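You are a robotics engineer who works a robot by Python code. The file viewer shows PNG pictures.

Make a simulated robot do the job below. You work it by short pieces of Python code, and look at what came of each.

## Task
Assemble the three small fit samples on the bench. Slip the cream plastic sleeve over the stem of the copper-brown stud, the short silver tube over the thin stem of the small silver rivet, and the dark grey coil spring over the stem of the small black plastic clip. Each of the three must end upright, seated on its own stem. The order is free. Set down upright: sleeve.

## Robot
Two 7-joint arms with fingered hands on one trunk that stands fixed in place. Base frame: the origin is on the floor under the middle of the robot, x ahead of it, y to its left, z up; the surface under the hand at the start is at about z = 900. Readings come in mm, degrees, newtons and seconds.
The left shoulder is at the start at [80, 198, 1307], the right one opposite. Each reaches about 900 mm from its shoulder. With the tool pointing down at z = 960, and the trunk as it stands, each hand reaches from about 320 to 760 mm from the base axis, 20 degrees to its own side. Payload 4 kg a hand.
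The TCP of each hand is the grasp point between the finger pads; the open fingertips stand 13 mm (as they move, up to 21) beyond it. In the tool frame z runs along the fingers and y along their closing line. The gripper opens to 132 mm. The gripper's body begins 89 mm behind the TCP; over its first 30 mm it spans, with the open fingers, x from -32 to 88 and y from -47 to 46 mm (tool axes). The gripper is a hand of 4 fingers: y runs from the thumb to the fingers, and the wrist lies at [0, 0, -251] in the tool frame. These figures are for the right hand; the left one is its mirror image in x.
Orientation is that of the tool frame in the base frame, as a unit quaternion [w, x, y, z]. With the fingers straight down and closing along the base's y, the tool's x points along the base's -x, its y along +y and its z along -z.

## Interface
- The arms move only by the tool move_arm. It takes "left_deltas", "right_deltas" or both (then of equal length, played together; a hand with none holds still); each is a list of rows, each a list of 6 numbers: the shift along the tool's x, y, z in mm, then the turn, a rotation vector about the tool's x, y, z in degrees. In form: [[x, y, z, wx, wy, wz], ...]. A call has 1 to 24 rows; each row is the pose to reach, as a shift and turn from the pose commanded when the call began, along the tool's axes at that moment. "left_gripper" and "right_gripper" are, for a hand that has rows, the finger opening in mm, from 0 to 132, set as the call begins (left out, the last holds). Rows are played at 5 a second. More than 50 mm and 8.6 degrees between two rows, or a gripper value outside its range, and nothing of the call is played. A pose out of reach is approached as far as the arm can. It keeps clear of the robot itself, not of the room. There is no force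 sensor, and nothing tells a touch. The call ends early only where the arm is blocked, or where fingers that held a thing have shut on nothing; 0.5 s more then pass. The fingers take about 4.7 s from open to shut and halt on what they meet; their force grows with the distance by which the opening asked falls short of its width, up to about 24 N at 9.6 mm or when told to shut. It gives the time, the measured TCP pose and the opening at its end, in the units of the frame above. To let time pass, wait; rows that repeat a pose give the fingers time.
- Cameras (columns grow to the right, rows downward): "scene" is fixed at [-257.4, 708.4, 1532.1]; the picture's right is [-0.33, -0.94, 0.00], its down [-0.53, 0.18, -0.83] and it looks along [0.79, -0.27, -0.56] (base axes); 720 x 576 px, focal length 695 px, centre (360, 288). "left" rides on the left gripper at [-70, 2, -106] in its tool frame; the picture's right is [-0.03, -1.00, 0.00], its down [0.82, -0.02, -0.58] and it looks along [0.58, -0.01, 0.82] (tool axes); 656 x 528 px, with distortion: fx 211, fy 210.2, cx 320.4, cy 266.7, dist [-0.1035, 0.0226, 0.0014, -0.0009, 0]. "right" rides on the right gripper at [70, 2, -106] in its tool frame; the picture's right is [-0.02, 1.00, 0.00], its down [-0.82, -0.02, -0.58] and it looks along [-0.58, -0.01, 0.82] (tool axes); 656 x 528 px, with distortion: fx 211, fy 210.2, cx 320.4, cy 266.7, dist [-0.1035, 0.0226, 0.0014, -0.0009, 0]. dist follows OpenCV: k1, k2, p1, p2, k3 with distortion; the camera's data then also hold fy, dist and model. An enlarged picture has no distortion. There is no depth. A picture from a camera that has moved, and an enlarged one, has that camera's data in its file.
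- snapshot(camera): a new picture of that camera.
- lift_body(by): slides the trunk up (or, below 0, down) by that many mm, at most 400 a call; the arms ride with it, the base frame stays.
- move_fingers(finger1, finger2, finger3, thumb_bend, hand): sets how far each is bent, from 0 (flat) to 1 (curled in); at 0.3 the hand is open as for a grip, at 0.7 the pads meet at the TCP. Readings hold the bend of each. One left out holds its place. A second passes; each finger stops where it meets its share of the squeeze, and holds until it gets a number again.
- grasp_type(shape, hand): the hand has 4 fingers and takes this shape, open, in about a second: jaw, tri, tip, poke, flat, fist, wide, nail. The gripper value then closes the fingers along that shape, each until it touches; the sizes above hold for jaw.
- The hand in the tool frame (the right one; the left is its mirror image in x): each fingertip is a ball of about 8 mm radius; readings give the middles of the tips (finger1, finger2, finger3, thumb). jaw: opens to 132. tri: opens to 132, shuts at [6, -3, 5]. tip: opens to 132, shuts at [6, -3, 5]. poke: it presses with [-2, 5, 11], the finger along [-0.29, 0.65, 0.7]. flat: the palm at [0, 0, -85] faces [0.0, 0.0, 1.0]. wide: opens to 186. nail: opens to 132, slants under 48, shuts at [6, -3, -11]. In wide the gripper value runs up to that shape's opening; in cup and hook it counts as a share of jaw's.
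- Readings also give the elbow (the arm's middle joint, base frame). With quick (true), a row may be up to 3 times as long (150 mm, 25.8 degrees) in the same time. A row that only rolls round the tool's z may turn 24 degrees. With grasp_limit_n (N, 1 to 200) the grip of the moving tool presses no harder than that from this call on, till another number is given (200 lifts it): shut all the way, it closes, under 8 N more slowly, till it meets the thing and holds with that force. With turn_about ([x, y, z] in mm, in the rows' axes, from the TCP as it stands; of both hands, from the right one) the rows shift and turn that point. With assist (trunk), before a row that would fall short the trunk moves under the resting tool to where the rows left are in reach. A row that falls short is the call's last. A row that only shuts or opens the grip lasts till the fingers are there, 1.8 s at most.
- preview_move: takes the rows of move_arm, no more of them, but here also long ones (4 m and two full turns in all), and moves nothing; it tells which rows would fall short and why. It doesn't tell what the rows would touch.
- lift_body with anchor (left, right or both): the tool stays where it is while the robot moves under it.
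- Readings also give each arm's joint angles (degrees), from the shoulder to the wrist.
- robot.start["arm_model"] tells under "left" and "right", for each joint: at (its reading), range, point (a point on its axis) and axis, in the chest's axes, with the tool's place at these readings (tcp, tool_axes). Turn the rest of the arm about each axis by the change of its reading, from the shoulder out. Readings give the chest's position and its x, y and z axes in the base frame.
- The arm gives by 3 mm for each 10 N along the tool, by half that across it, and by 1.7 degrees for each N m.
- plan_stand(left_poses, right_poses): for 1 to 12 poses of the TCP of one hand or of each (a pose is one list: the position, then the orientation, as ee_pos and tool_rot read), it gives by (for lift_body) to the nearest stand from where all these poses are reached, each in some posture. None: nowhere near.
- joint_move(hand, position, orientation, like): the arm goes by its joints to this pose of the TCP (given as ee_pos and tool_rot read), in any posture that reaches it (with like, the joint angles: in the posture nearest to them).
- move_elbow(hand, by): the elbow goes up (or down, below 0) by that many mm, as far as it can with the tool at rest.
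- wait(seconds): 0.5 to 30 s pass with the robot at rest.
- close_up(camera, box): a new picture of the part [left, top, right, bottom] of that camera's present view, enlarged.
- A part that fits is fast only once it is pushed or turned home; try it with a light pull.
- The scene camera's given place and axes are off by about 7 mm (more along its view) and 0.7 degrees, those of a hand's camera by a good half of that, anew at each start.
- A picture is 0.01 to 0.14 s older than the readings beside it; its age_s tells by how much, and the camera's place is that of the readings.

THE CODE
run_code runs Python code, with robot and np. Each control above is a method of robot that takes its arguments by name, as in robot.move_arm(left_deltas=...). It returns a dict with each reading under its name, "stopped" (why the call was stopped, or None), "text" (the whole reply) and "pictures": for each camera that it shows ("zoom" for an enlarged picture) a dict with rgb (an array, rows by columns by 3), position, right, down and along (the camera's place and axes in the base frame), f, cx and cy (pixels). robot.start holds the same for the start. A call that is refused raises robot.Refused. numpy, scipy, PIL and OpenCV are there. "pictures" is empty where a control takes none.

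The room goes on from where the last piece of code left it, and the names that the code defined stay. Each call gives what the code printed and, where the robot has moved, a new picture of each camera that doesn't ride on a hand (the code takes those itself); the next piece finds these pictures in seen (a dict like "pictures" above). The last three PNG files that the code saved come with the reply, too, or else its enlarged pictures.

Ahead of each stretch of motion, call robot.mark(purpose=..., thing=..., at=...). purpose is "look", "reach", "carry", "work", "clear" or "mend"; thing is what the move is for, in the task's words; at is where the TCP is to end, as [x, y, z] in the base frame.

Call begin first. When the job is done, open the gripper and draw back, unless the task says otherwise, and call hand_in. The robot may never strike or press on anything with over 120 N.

Request:
begin()

```text
The code runs in /workdir/runs/start0.
time: 0.0
left_ee_pos: [680.0, 198.6, 980.8]
left_tool_rot: [0.0, 0.0, 1.0, -0.002]
left_gripper_width: 132.0
left_shape: jaw
left_bend: [0.3, 0.3, 0.3, 0.3]
left_fingertips: [[-17.7, 74.6, 5.0], [17.4, 73.6, 5.0], [17.5, -74.5, 5.1], [-18.2, -74.4, 4.7]]
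left_joint angles: [0.0, 48.4, 21.5, 38.6, 126.9, 138.8, -143.1]
left_elbow: [379.3, 196.2, 1174.7]
right_ee_pos: [634.0, 58.8, 1073.1]
right_tool_rot: [0.0, 0.0, 1.0, 0.001]
right_gripper_width: 132.0
right_shape: jaw
right_bend: [0.3, 0.3, 0.3, 0.3]
right_fingertips: [[18.3, 74.1, 5.2], [-17.9, 73.6, 4.4], [-18.5, -73.6, 5.2], [18.7, -73.4, 4.1]]
right_joint angles: [-25.0, 62.9, 9.0, 46.4, 105.2, 164.4, 40.2]
right_elbow: [369.6, -62.9, 1213.0]
trunk travel left (down, up): [-717.0, 123.0]
chest position: [4.5, 0.8, 1307.5]
chest axes: [[1.0, 0.0004, -0.0039], [-0.0004, 1.0, -0.0009], [0.0039, 0.0009, 1.0]]
at 0 s; pictures: scene
```

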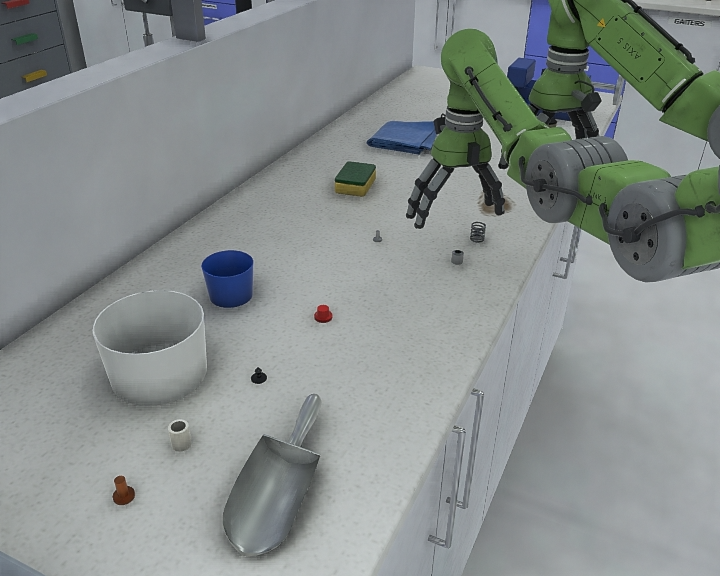

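```python
import numpy as np, cv2
from PIL import Image
print(robot.start.keys())
print(robot.start['text'])
print(robot.start['arm_model'])
sc=robot.start['pictures']['scene']
print({k:v for k,v in sc.items() if k!='rgb'})
def save(p,name):
    Image.fromarray(np.asarray(p['rgb']).astype(np.uint8)).save(name)
for c in ['left','right']:
    r=robot.snapshot(camera=c)
    p=r['pictures'][c]
    print({k:v for k,v in p.items() if k!='rgb'})
    save(p,c+'0.png')
    globals()[c+'0']=p
```

```text
dict_keys(['stopped', 'text', 'time', 'left_ee_pos', 'left_tool_rot', 'left_gripper_width', 'left_shape', 'left_bend', 'left_fingertips', 'left_joint angles', 'left_elbow', 'right_ee_pos', 'right_tool_rot', 'right_gripper_width', 'right_shape', 'right_bend', 'right_fingertips', 'right_joint angles', 'right_elbow', 'trunk travel left (down, up)', 'chest position', 'chest axes', 'pictures', 'arm_model'])
time: 0.0
left_ee_pos: [680.0, 198.6, 980.8]
left_tool_rot: [0.0, 0.0, 1.0, -0.002]
left_gripper_width: 132.0
left_shape: jaw
left_bend: [0.3, 0.3, 0.3, 0.3]
left_fingertips: [[-17.7, 74.6, 5.0], [17.4, 73.6, 5.0], [17.5, -74.5, 5.1], [-18.2, -74.4, 4.7]]
left_joint angles: [0.0, 48.4, 21.5, 38.6, 126.9, 138.8, -143.1]
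left_elbow: [379.3, 196.2, 1174.7]
right_ee_pos: [634.0, 58.8, 1073.1]
right_tool_rot: [0.0, 0.0, 1.0, 0.001]
right_gripper_width: 132.0
right_shape: jaw
right_bend: [0.3, 0.3, 0.3, 0.3]
right_fingertips: [[18.3, 74.1, 5.2], [-17.9, 73.6, 4.4], [-18.5, -73.6, 5.2], [18.7, -73.4, 4.1]]
right_joint angles: [-25.0, 62.9, 9.0, 46.4, 105.2, 164.4, 40.2]
right_elbow: [369.6, -62.9, 1213.0]
trunk travel left (down, up): [-717.0, 123.0]
chest position: [4.5, 0.8, 1307.5]
chest axes: [[1.0, 0.0004, -0.0039], [-0.0004, 1.0, -0.0009], [0.0039, 0.0009, 1.0]]
{'left': {'at': [0.0, 48.38, 21.53, 38.57, 126.94, 138.8, -143.06], 'range': [[-107.0, 107.0], [-66.0, 124.0], [-26.0, 95.0], [2.0, 147.0], [-164.0, 164.0], [-164.0, 164.0], [-172.0, 172.0]], 'point': [[74.5, 196.3, 100.7], [74.9, 196.4, 0.6], [200.9, 196.5, -110.4], [371.1, 196.5, -133.7], [475.1, 196.5, -136.5], [671.6, 196.4, -70.0], [672.1, 196.5, -139.9]], 'axis': [[-0.0039, -0.0009, 1.0], [0.0, -1.0, -0.0009], [0.0, -1.0, -0.0009], [0.0, -1.0, -0.0009], [-0.9472, 0.0003, -0.3206], [-0.6956, 0.52, 0.4957], [-0.007, -0.0007, 1.0]], 'slides': [False, False, False, False, False, False, False], 'tcp': [673.4, 196.6, -321.3], 'tool_axes': [[-1.0, -0.0001, -0.007], [-0.0002, 1.0, 0.0007], [0.007, 0.0007, -1.0]]}, 'right': {'at': [-24.96, 62.92, 8.97, 46.44, 105.23, 164.42, 40.21], 'range': [[-107.0, 107.0], [-66.0, 124.0], [-26.0, 95.0], [2.0, 147.0], [-164.0, 164.0], [-164.0, 164.0], [-172.0, 172.0]], 'point': [[74.5, -198.8, 100.3], [74.9, -198.7, 0.3], [210.8, -135.5, -75.6], [365.7, -63.4, -92.9], [459.1, -19.9, -77.8], [624.2, 57.0, 21.4], [624.7, 57.1, -48.6]], 'axis': [[0.0039, 0.0009, -1.0], [0.422, -0.9066, 0.0009], [0.422, -0.9066, 0.0009], [0.422, -0.9066, 0.0009], [0.7961, 0.371, 0.4781], [0.6646, 0.5598, -0.4949], [0.0069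, 0.0012, -1.0]], 'slides': [False, False, False, False, False, False, False], 'tcp': [626.0, 57.3, -230.0], 'tool_axes': [[-1.0, -0.0002, -0.0069], [-0.0002, 1.0, 0.0012], [0.0069, 0.0012, -1.0]]}}
{'position': array([-257.4,  708.4, 1532.1]), 'right': array([-0.328 , -0.9447,  0.    ]), 'down': array([-0.5251,  0.1823, -0.8313]), 'along': array([ 0.7853, -0.2726, -0.5558]), 'f': 694.9, 'cx': 360.0, 'cy': 288.0, 'age_s': 0.031}
{'position': array([ 750.6,  199.1, 1087.2]), 'right': array([ 0.0246, -0.9997,  0.0018]), 'down': array([-0.8156, -0.019 ,  0.5784]), 'along': array([-0.5782, -0.0156, -0.8157]), 'f': 211.0, 'cx': 320.4, 'cy': 266.7, 'fy': 210.2, 'dist': array([-0.1035,  0.0226,  0.0014, -0.0009,  0.    ]), 'model': 'radial', 'age_s': 0.035}
{'position': array([ 565.5,   60.4, 1178.2]), 'right': array([ 2.480e-02,  9.997e-01, -3.000e-04]), 'down': array([ 0.8157, -0.0202,  0.5781]), 'along': array([ 0.5779, -0.0146, -0.8159]), 'f': 211.0, 'cx': 320.4, 'cy': 266.7, 'fy': 210.2, 'dist': array([-0.1035,  0.0226,  0.0014, -0.0009,  0.    ]), 'model': 'radial', 'age_s': 0.027}
at 0 s; pictures: left0.png, right0.png
```

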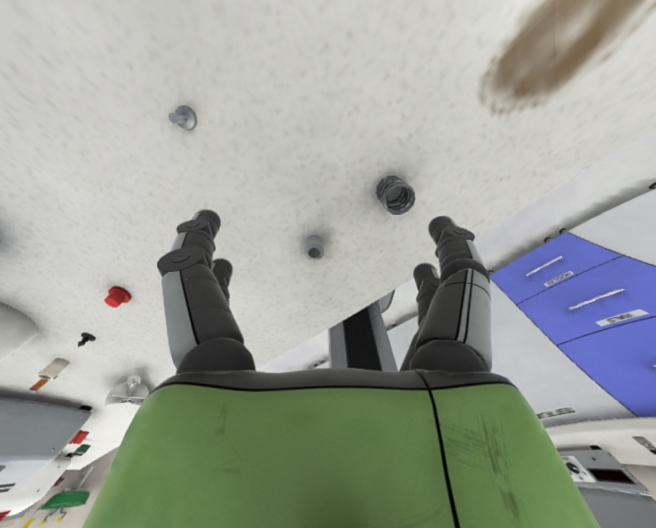

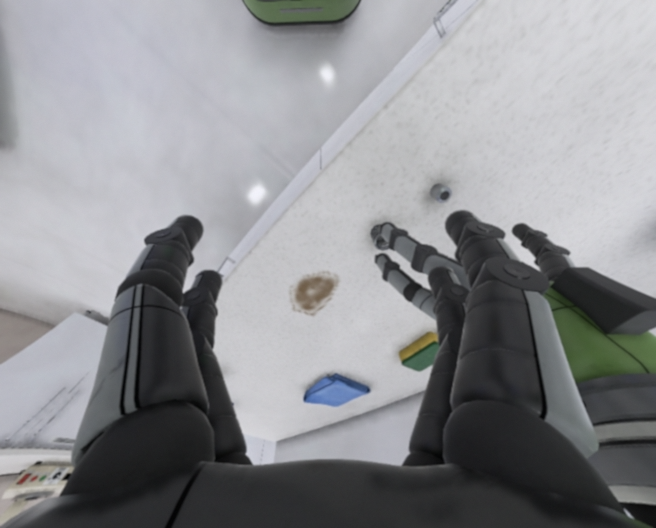

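```python
def zoom(cam,cx,cy,half,name=None,hy=None):
    if hy is None: hy=half*0.8
    r=robot.close_up(camera=cam,box=[cx-half,cy-hy,cx+half,cy+hy])
    p=r['pictures']['zoom']
    if name: save(p,name)
    return p
Z={}
for n,(x,y) in dict(stud=(123,490),sleeve=(179,435),clip=(259,375),red=(323,313),rivet=(377,237),tube=(457,257),spring=(478,232)).items():
    Z[n]=zoom('scene',x,y,30)
    print(n,Z[n]['rgb'].shape,{k:v for k,v in Z[n].items() if k!='rgb'})
def tile(ps,name,cols=2):
    ims=[np.asarray(p['rgb']).astype(np.uint8) for p in ps]
    while len(ims)%cols: ims.append(np.zeros_like(ims[0]))
    Image.fromarray(np.vstack([np.hstack(ims[i:i+cols]) for i in range(0,len(ims),cols)])).save(name)
tile([Z['stud'],Z['sleeve']],'a.png');tile([Z['clip'],Z['spring']],'b.png');tile([Z['rivet'],Z['tube']],'c.png')
```

```text
stud (576, 720, 3) {'position': array([-257.4,  708.4, 1532.1]), 'right': array([-0.328 , -0.9447,  0.    ]), 'down': array([-0.5251,  0.1823, -0.8313]), 'along': array([ 0.7853, -0.2726, -0.5558]), 'f': 8338.7, 'cx': 3204.0, 'cy': -2136.0, 'age_s': 0.031}
sleeve (576, 720, 3) {'position': array([-257.4,  708.4, 1532.1]), 'right': array([-0.328 , -0.9447,  0.    ]), 'down': array([-0.5251,  0.1823, -0.8313]), 'along': array([ 0.7853, -0.2726, -0.5558]), 'f': 8338.7, 'cx': 2532.0, 'cy': -1476.0, 'age_s': 0.031}
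clip (576, 720, 3) {'position': array([-257.4,  708.4, 1532.1]), 'right': array([-0.328 , -0.9447,  0.    ]), 'down': array([-0.5251,  0.1823, -0.8313]), 'along': array([ 0.7853, -0.2726, -0.5558]), 'f': 8338.7, 'cx': 1572.0, 'cy': -756.0, 'age_s': 0.031}
red (576, 720, 3) {'position': array([-257.4,  708.4, 1532.1]), 'right': array([-0.328 , -0.9447,  0.    ]), 'down': array([-0.5251,  0.1823, -0.8313]), 'along': array([ 0.7853, -0.2726, -0.5558]), 'f': 8338.7, 'cx': 804.0, 'cy': -12.0, 'age_s': 0.031}
rivet (576, 720, 3) {'position': array([-257.4,  708.4, 1532.1]), 'right': array([-0.328 , -0.9447,  0.    ]), 'down': array([-0.5251,  0.1823, -0.8313]), 'along': array([ 0.7853, -0.2726, -0.5558]), 'f': 8338.7, 'cx': 156.0, 'cy': 900.0, 'age_s': 0.031}
tube (576, 720, 3) {'position': array([-257.4,  708.4, 1532.1]), 'right': array([-0.328 , -0.9447,  0.    ]), 'down': array([-0.5251,  0.1823, -0.8313]), 'along': array([ 0.7853, -0.2726, -0.5558]), 'f': 8338.7, 'cx': -804.0, 'cy': 660.0, 'age_s': 0.031}
spring (576, 720, 3) {'position': array([-257.4,  708.4, 1532.1]), 'right': array([-0.328 , -0.9447,  0.    ]), 'down': array([-0.5251,  0.1823, -0.8313]), 'along': array([ 0.7853, -0.2726, -0.5558]), 'f': 8338.7, 'cx': -1056.0, 'cy': 960.0, 'age_s': 0.031}
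at 0 s; pictures: a.png, b.png, c.png
```

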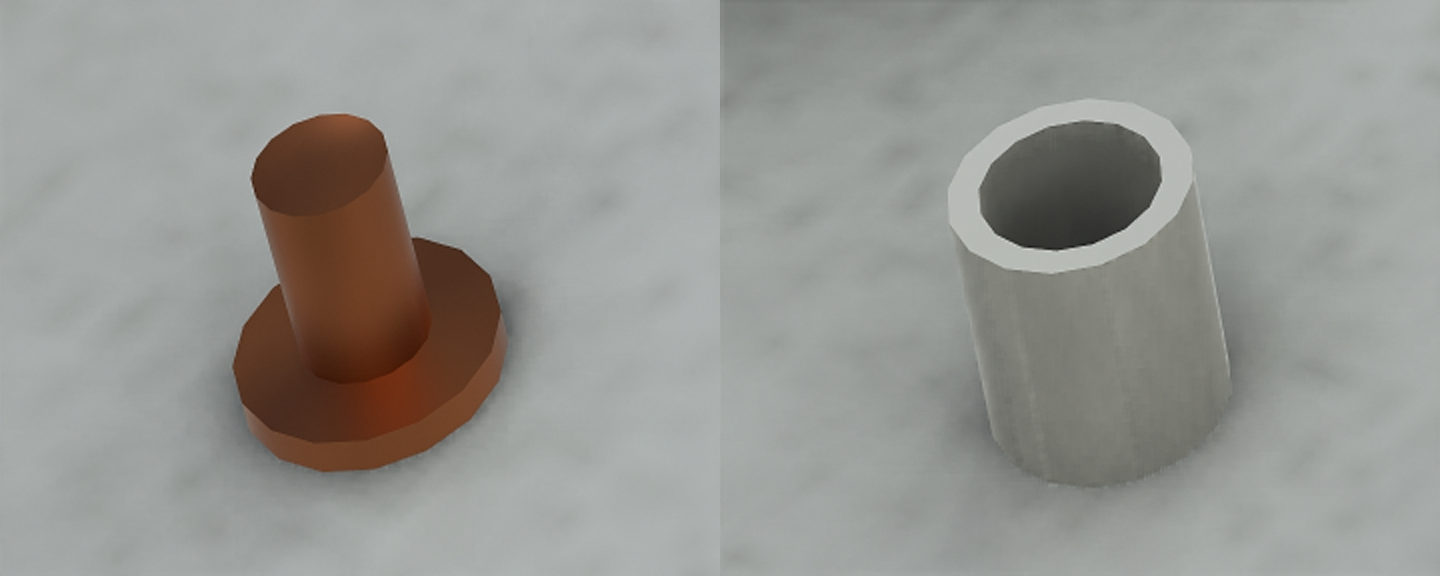

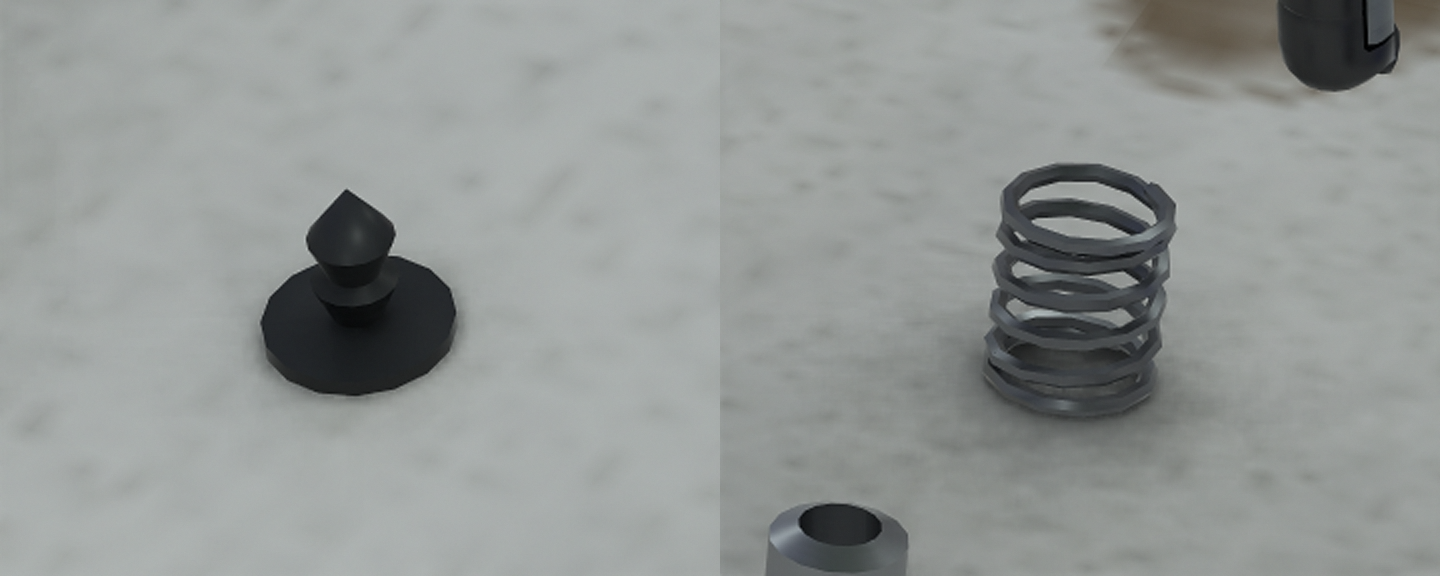

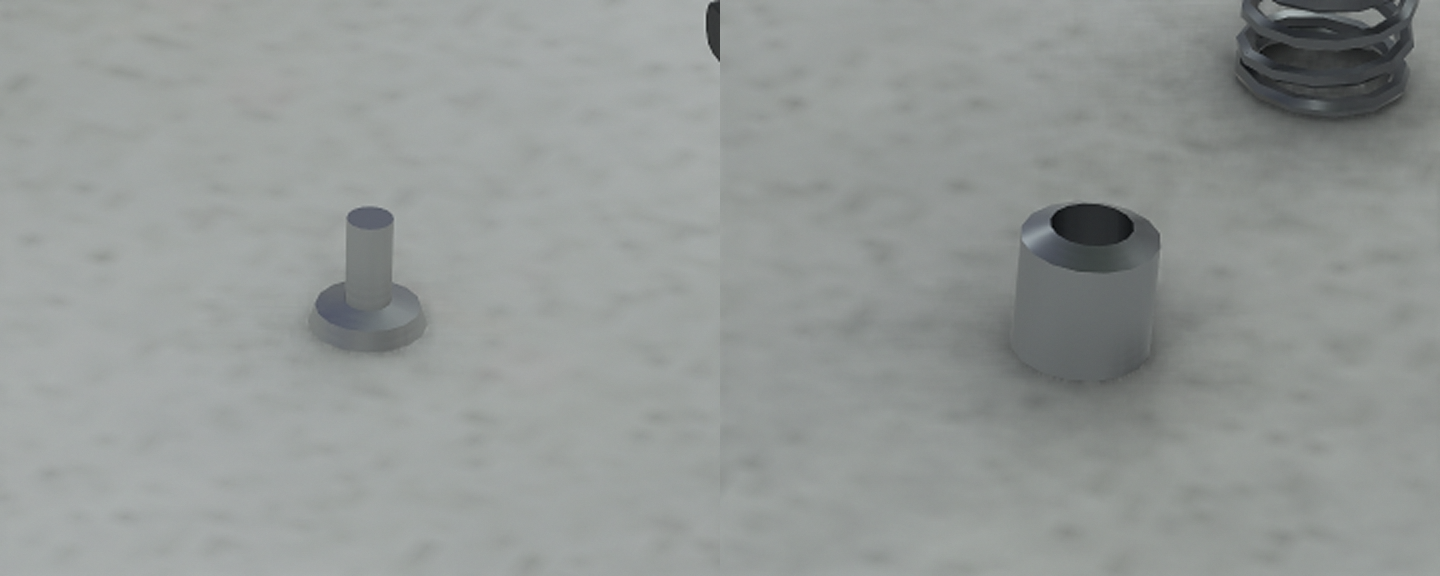

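```python
def ray(p,u,v):
    if 'dist' in p and p.get('dist') is not None:
        K=np.array([[p['f'],0,p['cx']],[0,p.get('fy',p['f']),p['cy']],[0,0,1]])
        x,y=cv2.undistortPointsIter(np.array([[[u,v]]],float),K,np.array(p['dist']),None,None,(3,100,1e-9))[0,0]
    else:
        x=(u-p['cx'])/p['f']; y=(v-p['cy'])/p.get('fy',p['f'])
    d=np.array(p['along'])+x*np.array(p['right'])+y*np.array(p['down'])
    return np.array(p['position'],float),d/np.linalg.norm(d)
def onz(p,u,v,z):
    o,d=ray(p,u,v); return o+d*(z-o[2])/d[2]
def proj(p,P):
    P=np.atleast_2d(P)-np.array(p['position'])
    c=np.stack([P@p['right'],P@p['down'],P@p['along']],1)
    if 'dist' in p and p.get('dist') is not None:
        K=np.array([[p['f'],0,p['cx']],[0,p.get('fy',p['f']),p['cy']],[0,0,1]])
        return cv2.projectPoints(c,np.zeros(3),np.zeros(3),K,np.array(p['dist']))[0][:,0]
    return np.stack([p['cx']+p['f']*c[:,0]/c[:,2],p['cy']+p.get('fy',p['f'])*c[:,1]/c[:,2]],1)
base=dict(stud=(374,367),sleeve=(390,400),clip=(359,328),spring=(350,372),rivet=(367,320),tube=(361,340))
P0={}
for n,(u,v) in base.items():
    P=onz(Z[n],u,v,900);P0[n]=P
    dep=(P-Z[n]['position'])@Z[n]['along']
    print(n,P.round(1),'mm/px',dep/Z[n]['f'], proj(left0,P),proj(right0,P))
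for n,(u,v) in dict(red=(323,317),bowl=(157,370),cup=(231,293),scoop_h=(314,400),scoop=(270,500),scoopL=(225,515),scoopTL=(262,445),edge1=(370,576),edge2=(560,222),wall1=(0,350),wall2=(412,68)).items():
    print(n,onz(sc,u,v,900).round(0))
ZL={}
for n,(x,y) in dict(rivet=(183,117),tube=(315,247),spring=(395,194),clip=(87,339),sleeve=(54,369),stud=(40,383)).items():
    ZL[n]=zoom('left',x,y,30)
    print(n,ZL[n]['rgb'].shape,{k:v for k,v in ZL[n].items() if k!='rgb'})
ZR={'tube':zoom('right',441,192,30)}
tile([ZL['rivet'],ZL['tube']],'a.png');tile([ZL['spring'],ZR['tube']],'b.png');tile([ZL['clip'],ZL['sleeve']],'c.png')
```

```text
stud [322.6 789.  900. ] mm/px 0.09412068988836383 [[ 31.43794588 377.32389747]] [[ 573359.73614036 -294949.24598695]]
sleeve [382.  717.8 900. ] mm/px 0.10204043243442207 [[ 43.98684035 362.43192794]] [[ 47303.85381138 -22940.33669956]]
clip [470.8 602.3 900. ] mm/px 0.11417599411897823 [[ 70.56158351 335.29274222]] [[2741.90187083 -844.36521472]]
spring [717.8 143.  900. ] mm/px 0.1524526200372002 [[385.36488819 172.00789304]] [[377.90287078 241.33297422]]
rivet [775.2 315.9 900. ] mm/px 0.15220961786627066 [[159.94006768  88.41136906]] [[471.5150097  269.80853775]]
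tube [659.1 211.8 900. ] mm/px 0.14467808376162175 [[304.73485741 232.14470957]] [[432.03406764 203.47589488]]
red [578. 479. 900.]
bowl [534. 732. 900.]
cup [690. 600. 900.]
scoop_h [405. 543. 900.]
scoop [264. 634. 900.]
scoopL [260. 686. 900.]
scoopTL [349. 625. 900.]
edge1 [138. 561. 900.]
edge2 [725. -36. 900.]
wall1 [654. 942. 900.]
wall2 [1745. -158.  900.]
rivet (527, 656, 3) {'position': array([ 750.6,  199.1, 1087.2]), 'right': array([ 0.0246, -0.9997,  0.0018]), 'down': array([-0.8156, -0.019 ,  0.5784]), 'along': array([-0.5782, -0.0156, -0.8157]), 'f': 1800.2, 'cx': 1616.8, 'cy': 1677.4, 'age_s': 0.035}
tube (527, 656, 3) {'position': array([ 750.6,  199.1, 1087.2]), 'right': array([ 0.0246, -0.9997,  0.0018]), 'down': array([-0.8156, -0.019 ,  0.5784]), 'along': array([-0.5782, -0.0156, -0.8157]), 'f': 2288.6, 'cx': 386.7, 'cy': 479.9, 'age_s': 0.035}
spring (527, 656, 3) {'position': array([ 750.6,  199.1, 1087.2]), 'right': array([ 0.0246, -0.9997,  0.0018]), 'down': array([-0.8156, -0.019 ,  0.5784]), 'along': array([-0.5782, -0.0156, -0.8157]), 'f': 2108.7, 'cx': -447.7, 'cy': 1021.7, 'age_s': 0.035}
clip (527, 656, 3) {'position': array([ 750.6,  199.1, 1087.2]), 'right': array([ 0.0246, -0.9997,  0.0018]), 'down': array([-0.8156, -0.019 ,  0.5784]), 'along': array([-0.5782, -0.0156, -0.8157]), 'f': 1866.5, 'cx': 2626.7, 'cy': -449.3, 'age_s': 0.035}
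sleeve (527, 656, 3) {'position': array([ 750.6,  199.1, 1087.2]), 'right': array([ 0.0246, -0.9997,  0.0018]), 'down': array([-0.8156, -0.019 ,  0.5784]), 'along': array([-0.5782, -0.0156, -0.8157]), 'f': 2029.7, 'cx': 3202.2, 'cy': -841.7, 'age_s': 0.035}
stud (527, 656, 3) {'position': array([ 750.6,  199.1, 1087.2]), 'right': array([ 0.0246, -0.9997,  0.0018]), 'down': array([-0.8156, -0.019 ,  0.5784]), 'along': array([-0.5782, -0.0156, -0.8157]), 'f': 2003.7, 'cx': 3309.2, 'cy': -974.0, 'age_s': 0.035}
at 0 s; pictures: a.png, b.png, c.png
```

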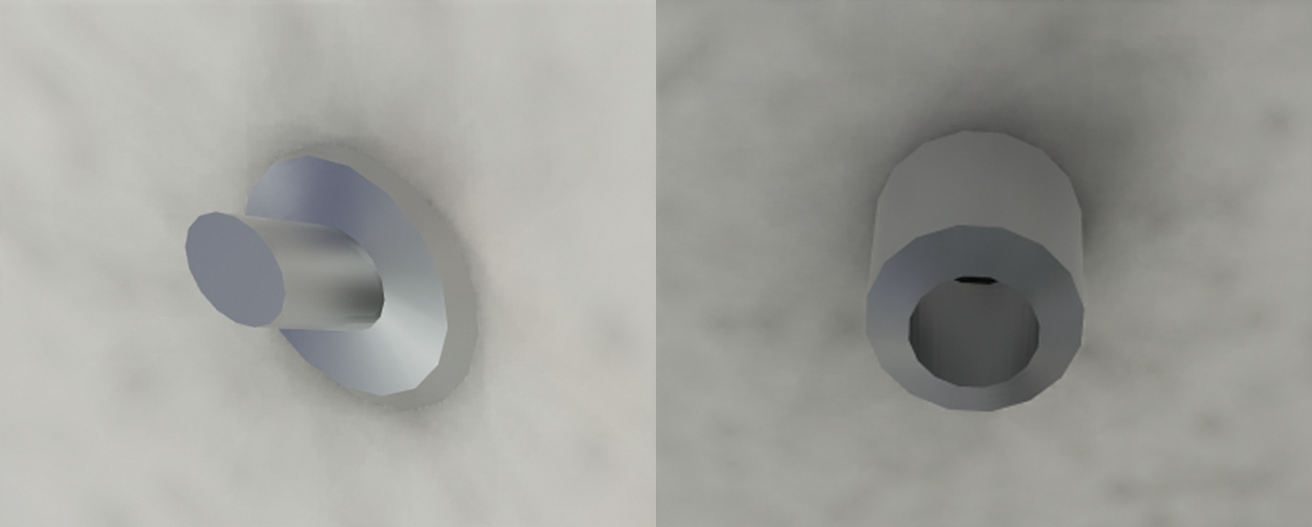

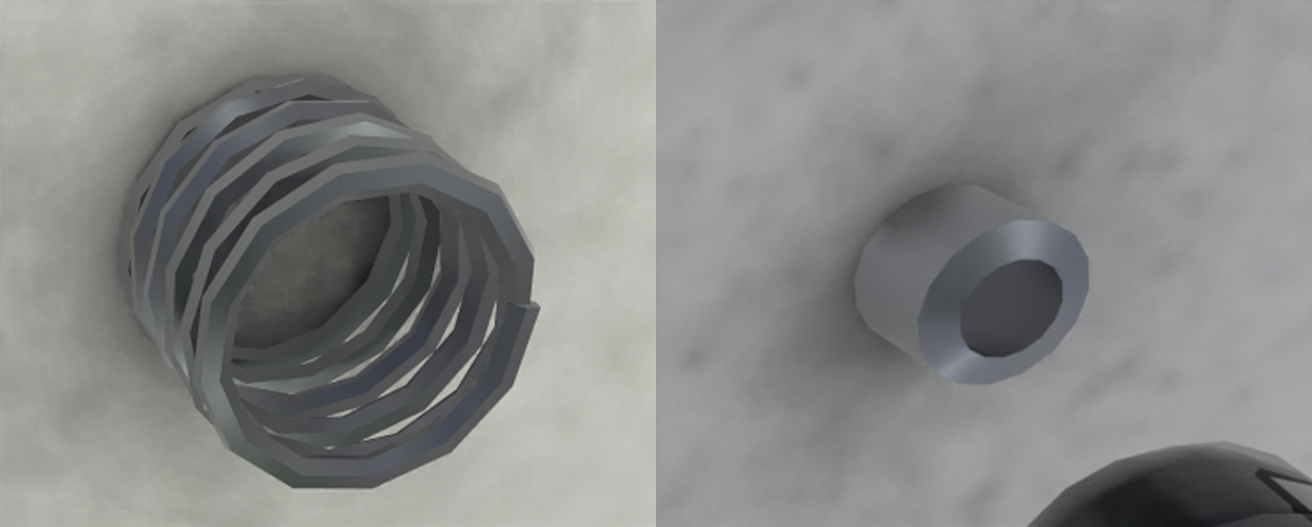

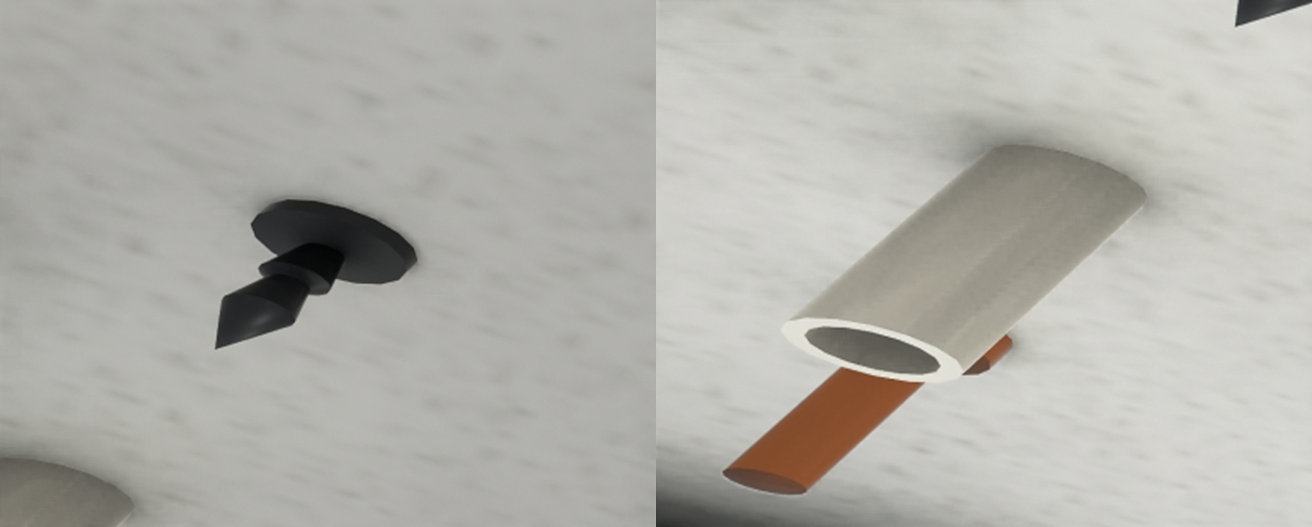

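```python
from scipy import ndimage as ndi
from scipy.optimize import least_squares
from scipy.spatial.transform import Rotation as Rot
def refine(p,pts,closed=True,w=4,step=4,sig=1.0,minG=0.8):
    """pts: rough polyline on an edge; returns subpixel edge points (pixel-corner coords)"""
    im=np.asarray(p['rgb']).astype(float)
    im=ndi.gaussian_filter(im,(sig,sig,0))
    pts=np.array(pts,float)
    if closed: tang=np.roll(pts,-1,0)-np.roll(pts,1,0)
    else: tang=np.gradient(pts,axis=0)
    tang/=np.linalg.norm(tang,axis=1)[:,None]+1e-9
    out=[]
    s=np.arange(-w,w+0.01,0.25)
    for q,t in zip(pts,tang):
        n=np.array([t[1],-t[0]])
        if not(w+2<q[0]<im.shape[1]-w-2 and w+2<q[1]<im.shape[0]-w-2): continue
        prof=0
        for k in(-1.5,0,1.5):
            L=q[None]+s[:,None]*n[None]+k*t-0.5
            prof=prof+np.stack([ndi.map_coordinates(im[...,c],[L[:,1],L[:,0]],order=1) for c in range(3)],1)/3
        g=np.linalg.norm(ndi.gaussian_filter1d(prof,2,axis=0,order=1,mode='nearest'),axis=1)*4
        i=np.argmax(g)
        if 1<i<len(s)-2 and g[i]>minG: out.append(q+s[i]*n)
    return np.array(out)
def ell_pts(pts,n=64):
    (cx,cy),(a,b),ang=cv2.fitEllipse(np.array(pts,np.float32))
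    t=np.linspace(0,2*np.pi,n,endpoint=False);A=np.radians(ang)
    x=a/2*np.cos(t);y=b/2*np.sin(t)
    return np.stack([cx+x*np.cos(A)-y*np.sin(A),cy+x*np.sin(A)+y*np.cos(A)],1)
def circ_fit(xy):
    A=np.c_[2*xy,np.ones(len(xy))];b=(xy**2).sum(1)
    s=np.linalg.lstsq(A,b,rcond=None)[0];return s[:2],np.sqrt(s[2]+s[0]**2+s[1]**2)
def rim(p,pts,z=915,full=True,w=5,n=64,minG=0.8):
    """pts: >=3 rough points on a horizontal circle, in order; arcs run from first to last"""
    xy=np.array([onz(p,u,v,z)[:2] for u,v in pts]);c,r=circ_fit(xy)
    for it in range(2):
        if full: t=np.linspace(0,2*np.pi,n,endpoint=False)
        else:
            a=np.unwrap(np.arctan2(xy[:,1]-c[1],xy[:,0]-c[0]));t=np.linspace(a[0],a[-1],max(8,int(n*abs(a[-1]-a[0])/6.283)))
        q=proj(p,np.c_[c[0]+r*np.cos(t),c[1]+r*np.sin(t),np.full(len(t),z)])
        e=refine(p,q,closed=full,w=w if it==0 else max(3.5,w*0.7),minG=minG)
        c,r=circ_fit(np.array([onz(p,u,v,z)[:2] for u,v in e]))
    return e
OBS=[]  # (shot, pic, object, circle, pts)
def add(shot,p,obj,circ,pts,full=True,**k):
    e=rim(p,pts,full=full,**k);OBS.append(dict(shot=shot,p=p,obj=obj,circ=circ,e=e));return e
add('S',Z['stud'],'stud','top',[(251,178),(300,217),(388,150),(340,113)])
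add('S',Z['stud'],'stud','ftop',[(270,293),(233,366),(310,442),(450,402),(501,312),(430,240)],full=False)
add('S',Z['stud'],'stud','fbot',[(250,432),(322,471),(420,452),(500,380)],full=False)
add('S',Z['sleeve'],'sleeve','top',[(228,200),(330,273),(472,165),(370,99)])
add('S',Z['sleeve'],'sleeve','hole',[(259,195),(335,250),(441,170),(365,121)])
add('S',Z['sleeve'],'sleeve','bot',[(278,447),(333,483),(420,482),(506,412)],full=False)
add('S',Z['clip'],'clip','fbot',[(268,360),(320,392),(392,388),(450,350)],full=False)
add('S',Z['clip'],'clip','ftop',[(261,320),(268,297),(290,275),(312,265)],full=False)
add('S',Z['clip'],'clip','ftop',[(400,257),(428,267),(448,286),(456,308)],full=False)
add('S',Z['rivet'],'rivet','top',[(347,218),(370,230),(393,218),(370,207)],w=4)
add('S',Z['rivet'],'rivet','fbot',[(310,330),(340,348),(390,349),(425,328)],full=False,w=4)
add('S',Z['tube'],'tube','hole',[(331,224),(372,246),(414,226),(372,204)],w=4)
add('S',Z['tube'],'tube','sh',[(322,210),(301,238),(370,272),(440,240),(420,213)],full=False,w=4)
add('S',Z['tube'],'tube','bot',[(292,348),(325,373),(385,377),(430,352)],full=False,w=4)
add('L0',ZL['rivet'],'rivet','top',[(186,248),(215,212),(285,290),(255,327)])
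add('L0',ZL['rivet'],'rivet','fsh',[(250,190),(310,156),(415,232),(447,325),(382,395),(290,342)],full=False)
add('L0',ZL['rivet'],'rivet','fbot',[(330,143),(400,175),(470,280),(472,365),(410,410)],full=False)
add('L0',ZL['tube'],'tube','hole',[(253,330),(318,387),(384,330),(318,276)])
add('L0',ZL['tube'],'tube','sh',[(210,320),(318,411),(428,320),(320,226)])
add('L0',ZL['tube'],'tube','bot',[(222,200),(270,145),(325,130),(395,160),(424,205)],full=False)
add('R0',ZR['tube'],'tube','hole',[(305,320),(335,357),(407,295),(375,259)])
add('R0',ZR['tube'],'tube','sh',[(263,330),(315,384),(433,275),(380,220)])
add('R0',ZR['tube'],'tube','bot',[(215,328),(198,285),(235,212),(315,185)],full=False)
add('L0',ZL['sleeve'],'sleeve','hole',[(149,335),(200,362),(284,366),(230,337)],w=4)
add('L0',ZL['sleeve'],'sleeve','bot',[(345,146),(400,150),(460,172),(488,192)],full=False,w=4)
add('L0',ZL['sleeve'],'stud','top',[(67,473),(105,490),(150,490),(112,472)],w=4)
add('L0',ZL['clip'],'clip','fbot',[(262,208),(310,200),(380,222),(415,252)],full=False,w=4)
PTS=[dict(shot='S',p=Z['clip'],obj='clip',circ='tip',uv=(346.5,189.5)),dict(shot='L0',p=ZL['clip'],obj='clip',circ='tip',uv=(216,349.5))]
def drawobs(p,obs=None):
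    im=np.asarray(p['rgb']).astype(np.uint8).copy()
    for o in (OBS if obs is None else obs):
        if o['p'] is p:
            for u,v in o['e']: cv2.circle(im,(int(u),int(v)),1,(255,0,0) if o['obj']!='stud' else (0,255,0),-1)
    return dict(rgb=im)
tile([drawobs(Z[n]) for n in['stud','sleeve','clip','rivet','tube']],'a.png',3)
tile([drawobs(p) for p in[ZL['rivet'],ZL['tube'],ZR['tube'],ZL['sleeve'],ZL['clip']]],'b.png',3)
```

```text
at 0 s; pictures: b.png
```

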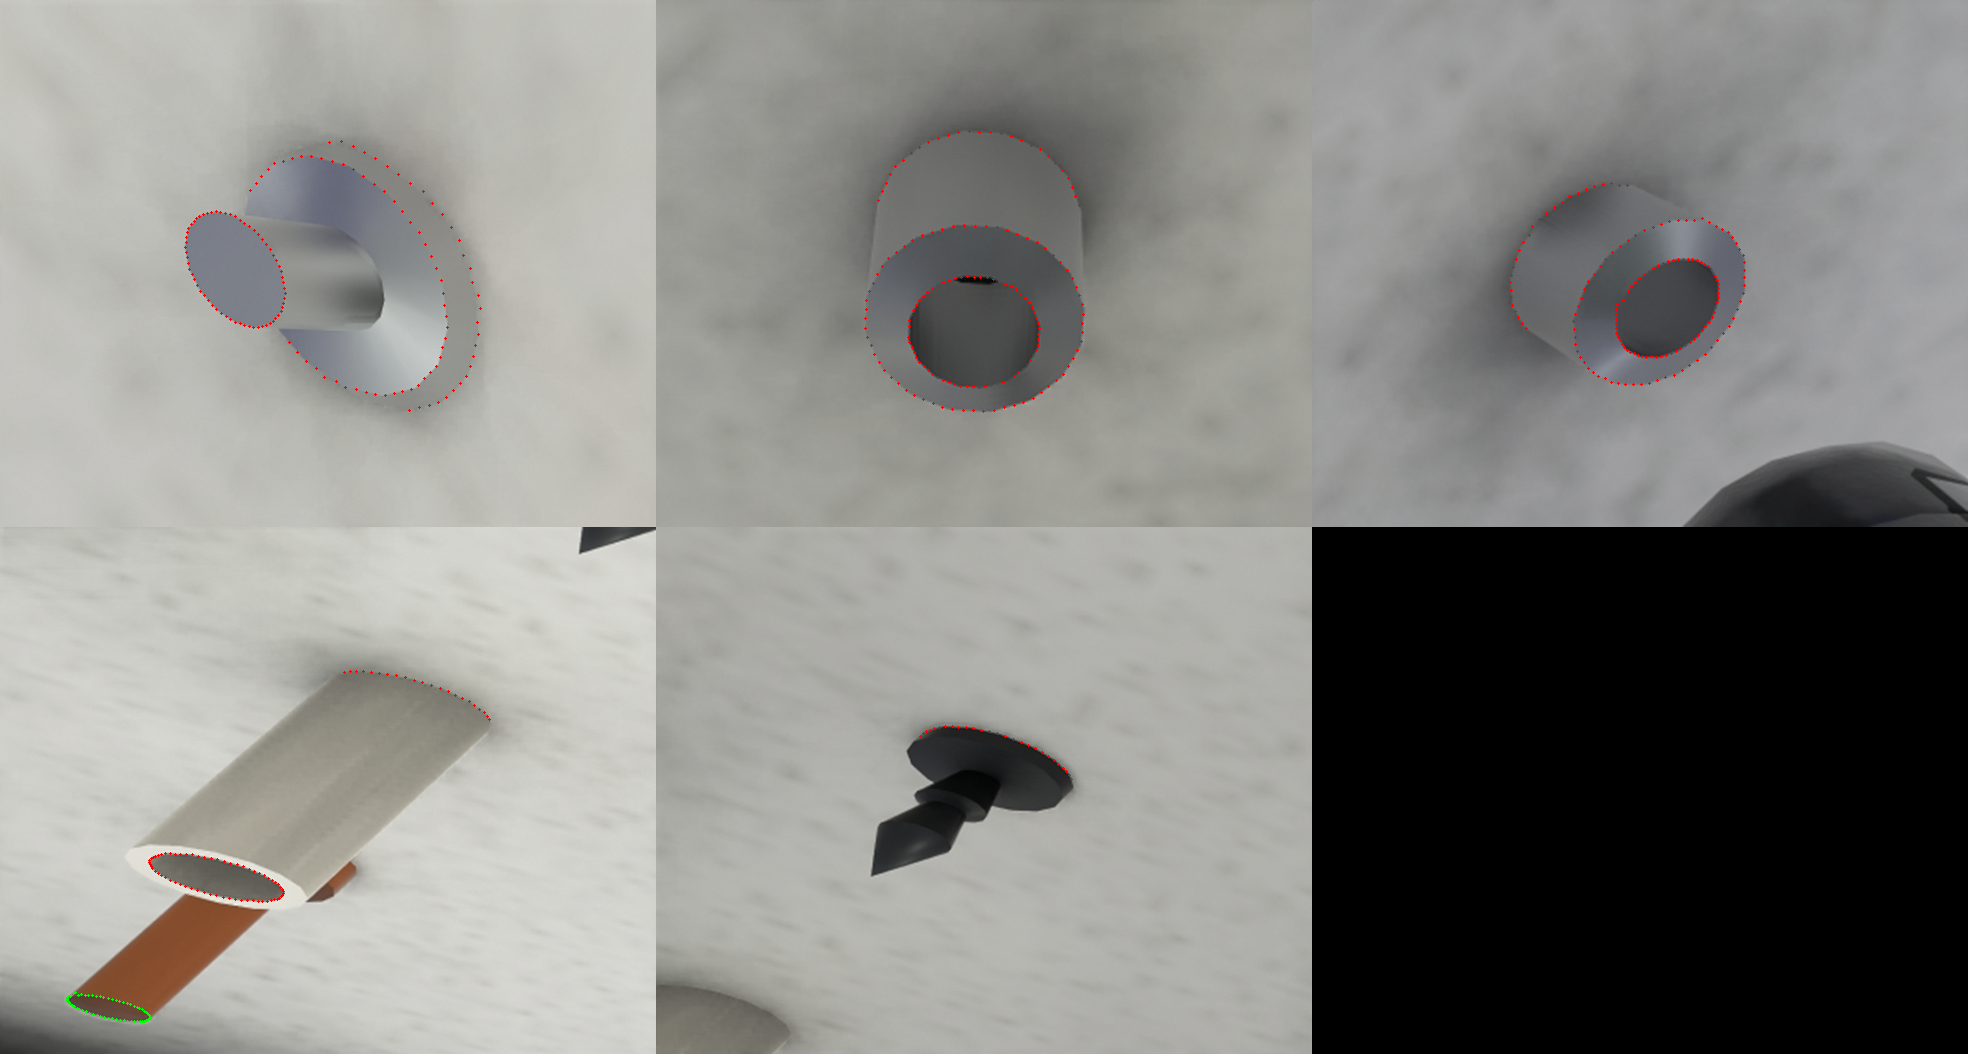

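```python
def RT(r,h='left'):
    q=r[h+'_tool_rot'];return Rot.from_quat([q[1],q[2],q[3],q[0]]).as_matrix(),np.array(r[h+'_ee_pos'],float)
R0,T0=RT(robot.start)
tips_nom=np.array([[-18,74,5],[18,74,5],[18,-74,5],[-18,-74,5]],float)
tw=tips_nom@R0.T+T0
FL=[];FS=[]
for t in tw:
    u,v=proj(left0,t)[0];FL.append(zoom('left',u,v,35))
    u,v=proj(sc,t)[0];FS.append(zoom('scene',u,v,25))
def sphere_sil(p,C,r,n=48):
    o=np.array(p['position']);d=C-o;L=np.linalg.norm(d);d/=L
    a=np.cross(d,[0.1,0.2,1]);a/=np.linalg.norm(a);b=np.cross(d,a)
    t=np.linspace(0,2*np.pi,n,endpoint=False)
    rr=r*np.sqrt(1-(r/L)**2);cc=C-d*r*r/L
    return proj(p,cc+rr*(np.cos(t)[:,None]*a+np.sin(t)[:,None]*b))
def drawpts(p,*sets):
    im=np.asarray(p['rgb']).astype(np.uint8).copy()
    cols=[(255,0,0),(0,255,0),(0,120,255),(255,255,0),(255,0,255),(0,255,255)]
    for i,s in enumerate(sets):
        for u,v in s:
            if abs(u)<1e4 and abs(v)<1e4: cv2.circle(im,(int(u),int(v)),1,cols[i%6],-1)
    return dict(rgb=im)
tile([drawpts(p,sphere_sil(p,t,8)) for p,t in zip(FL,tw)],'a.png')
tile([drawpts(p,sphere_sil(p,t,8)) for p,t in zip(FS,tw)],'b.png')
```

```text
at 0 s; pictures: a.png, b.png
```

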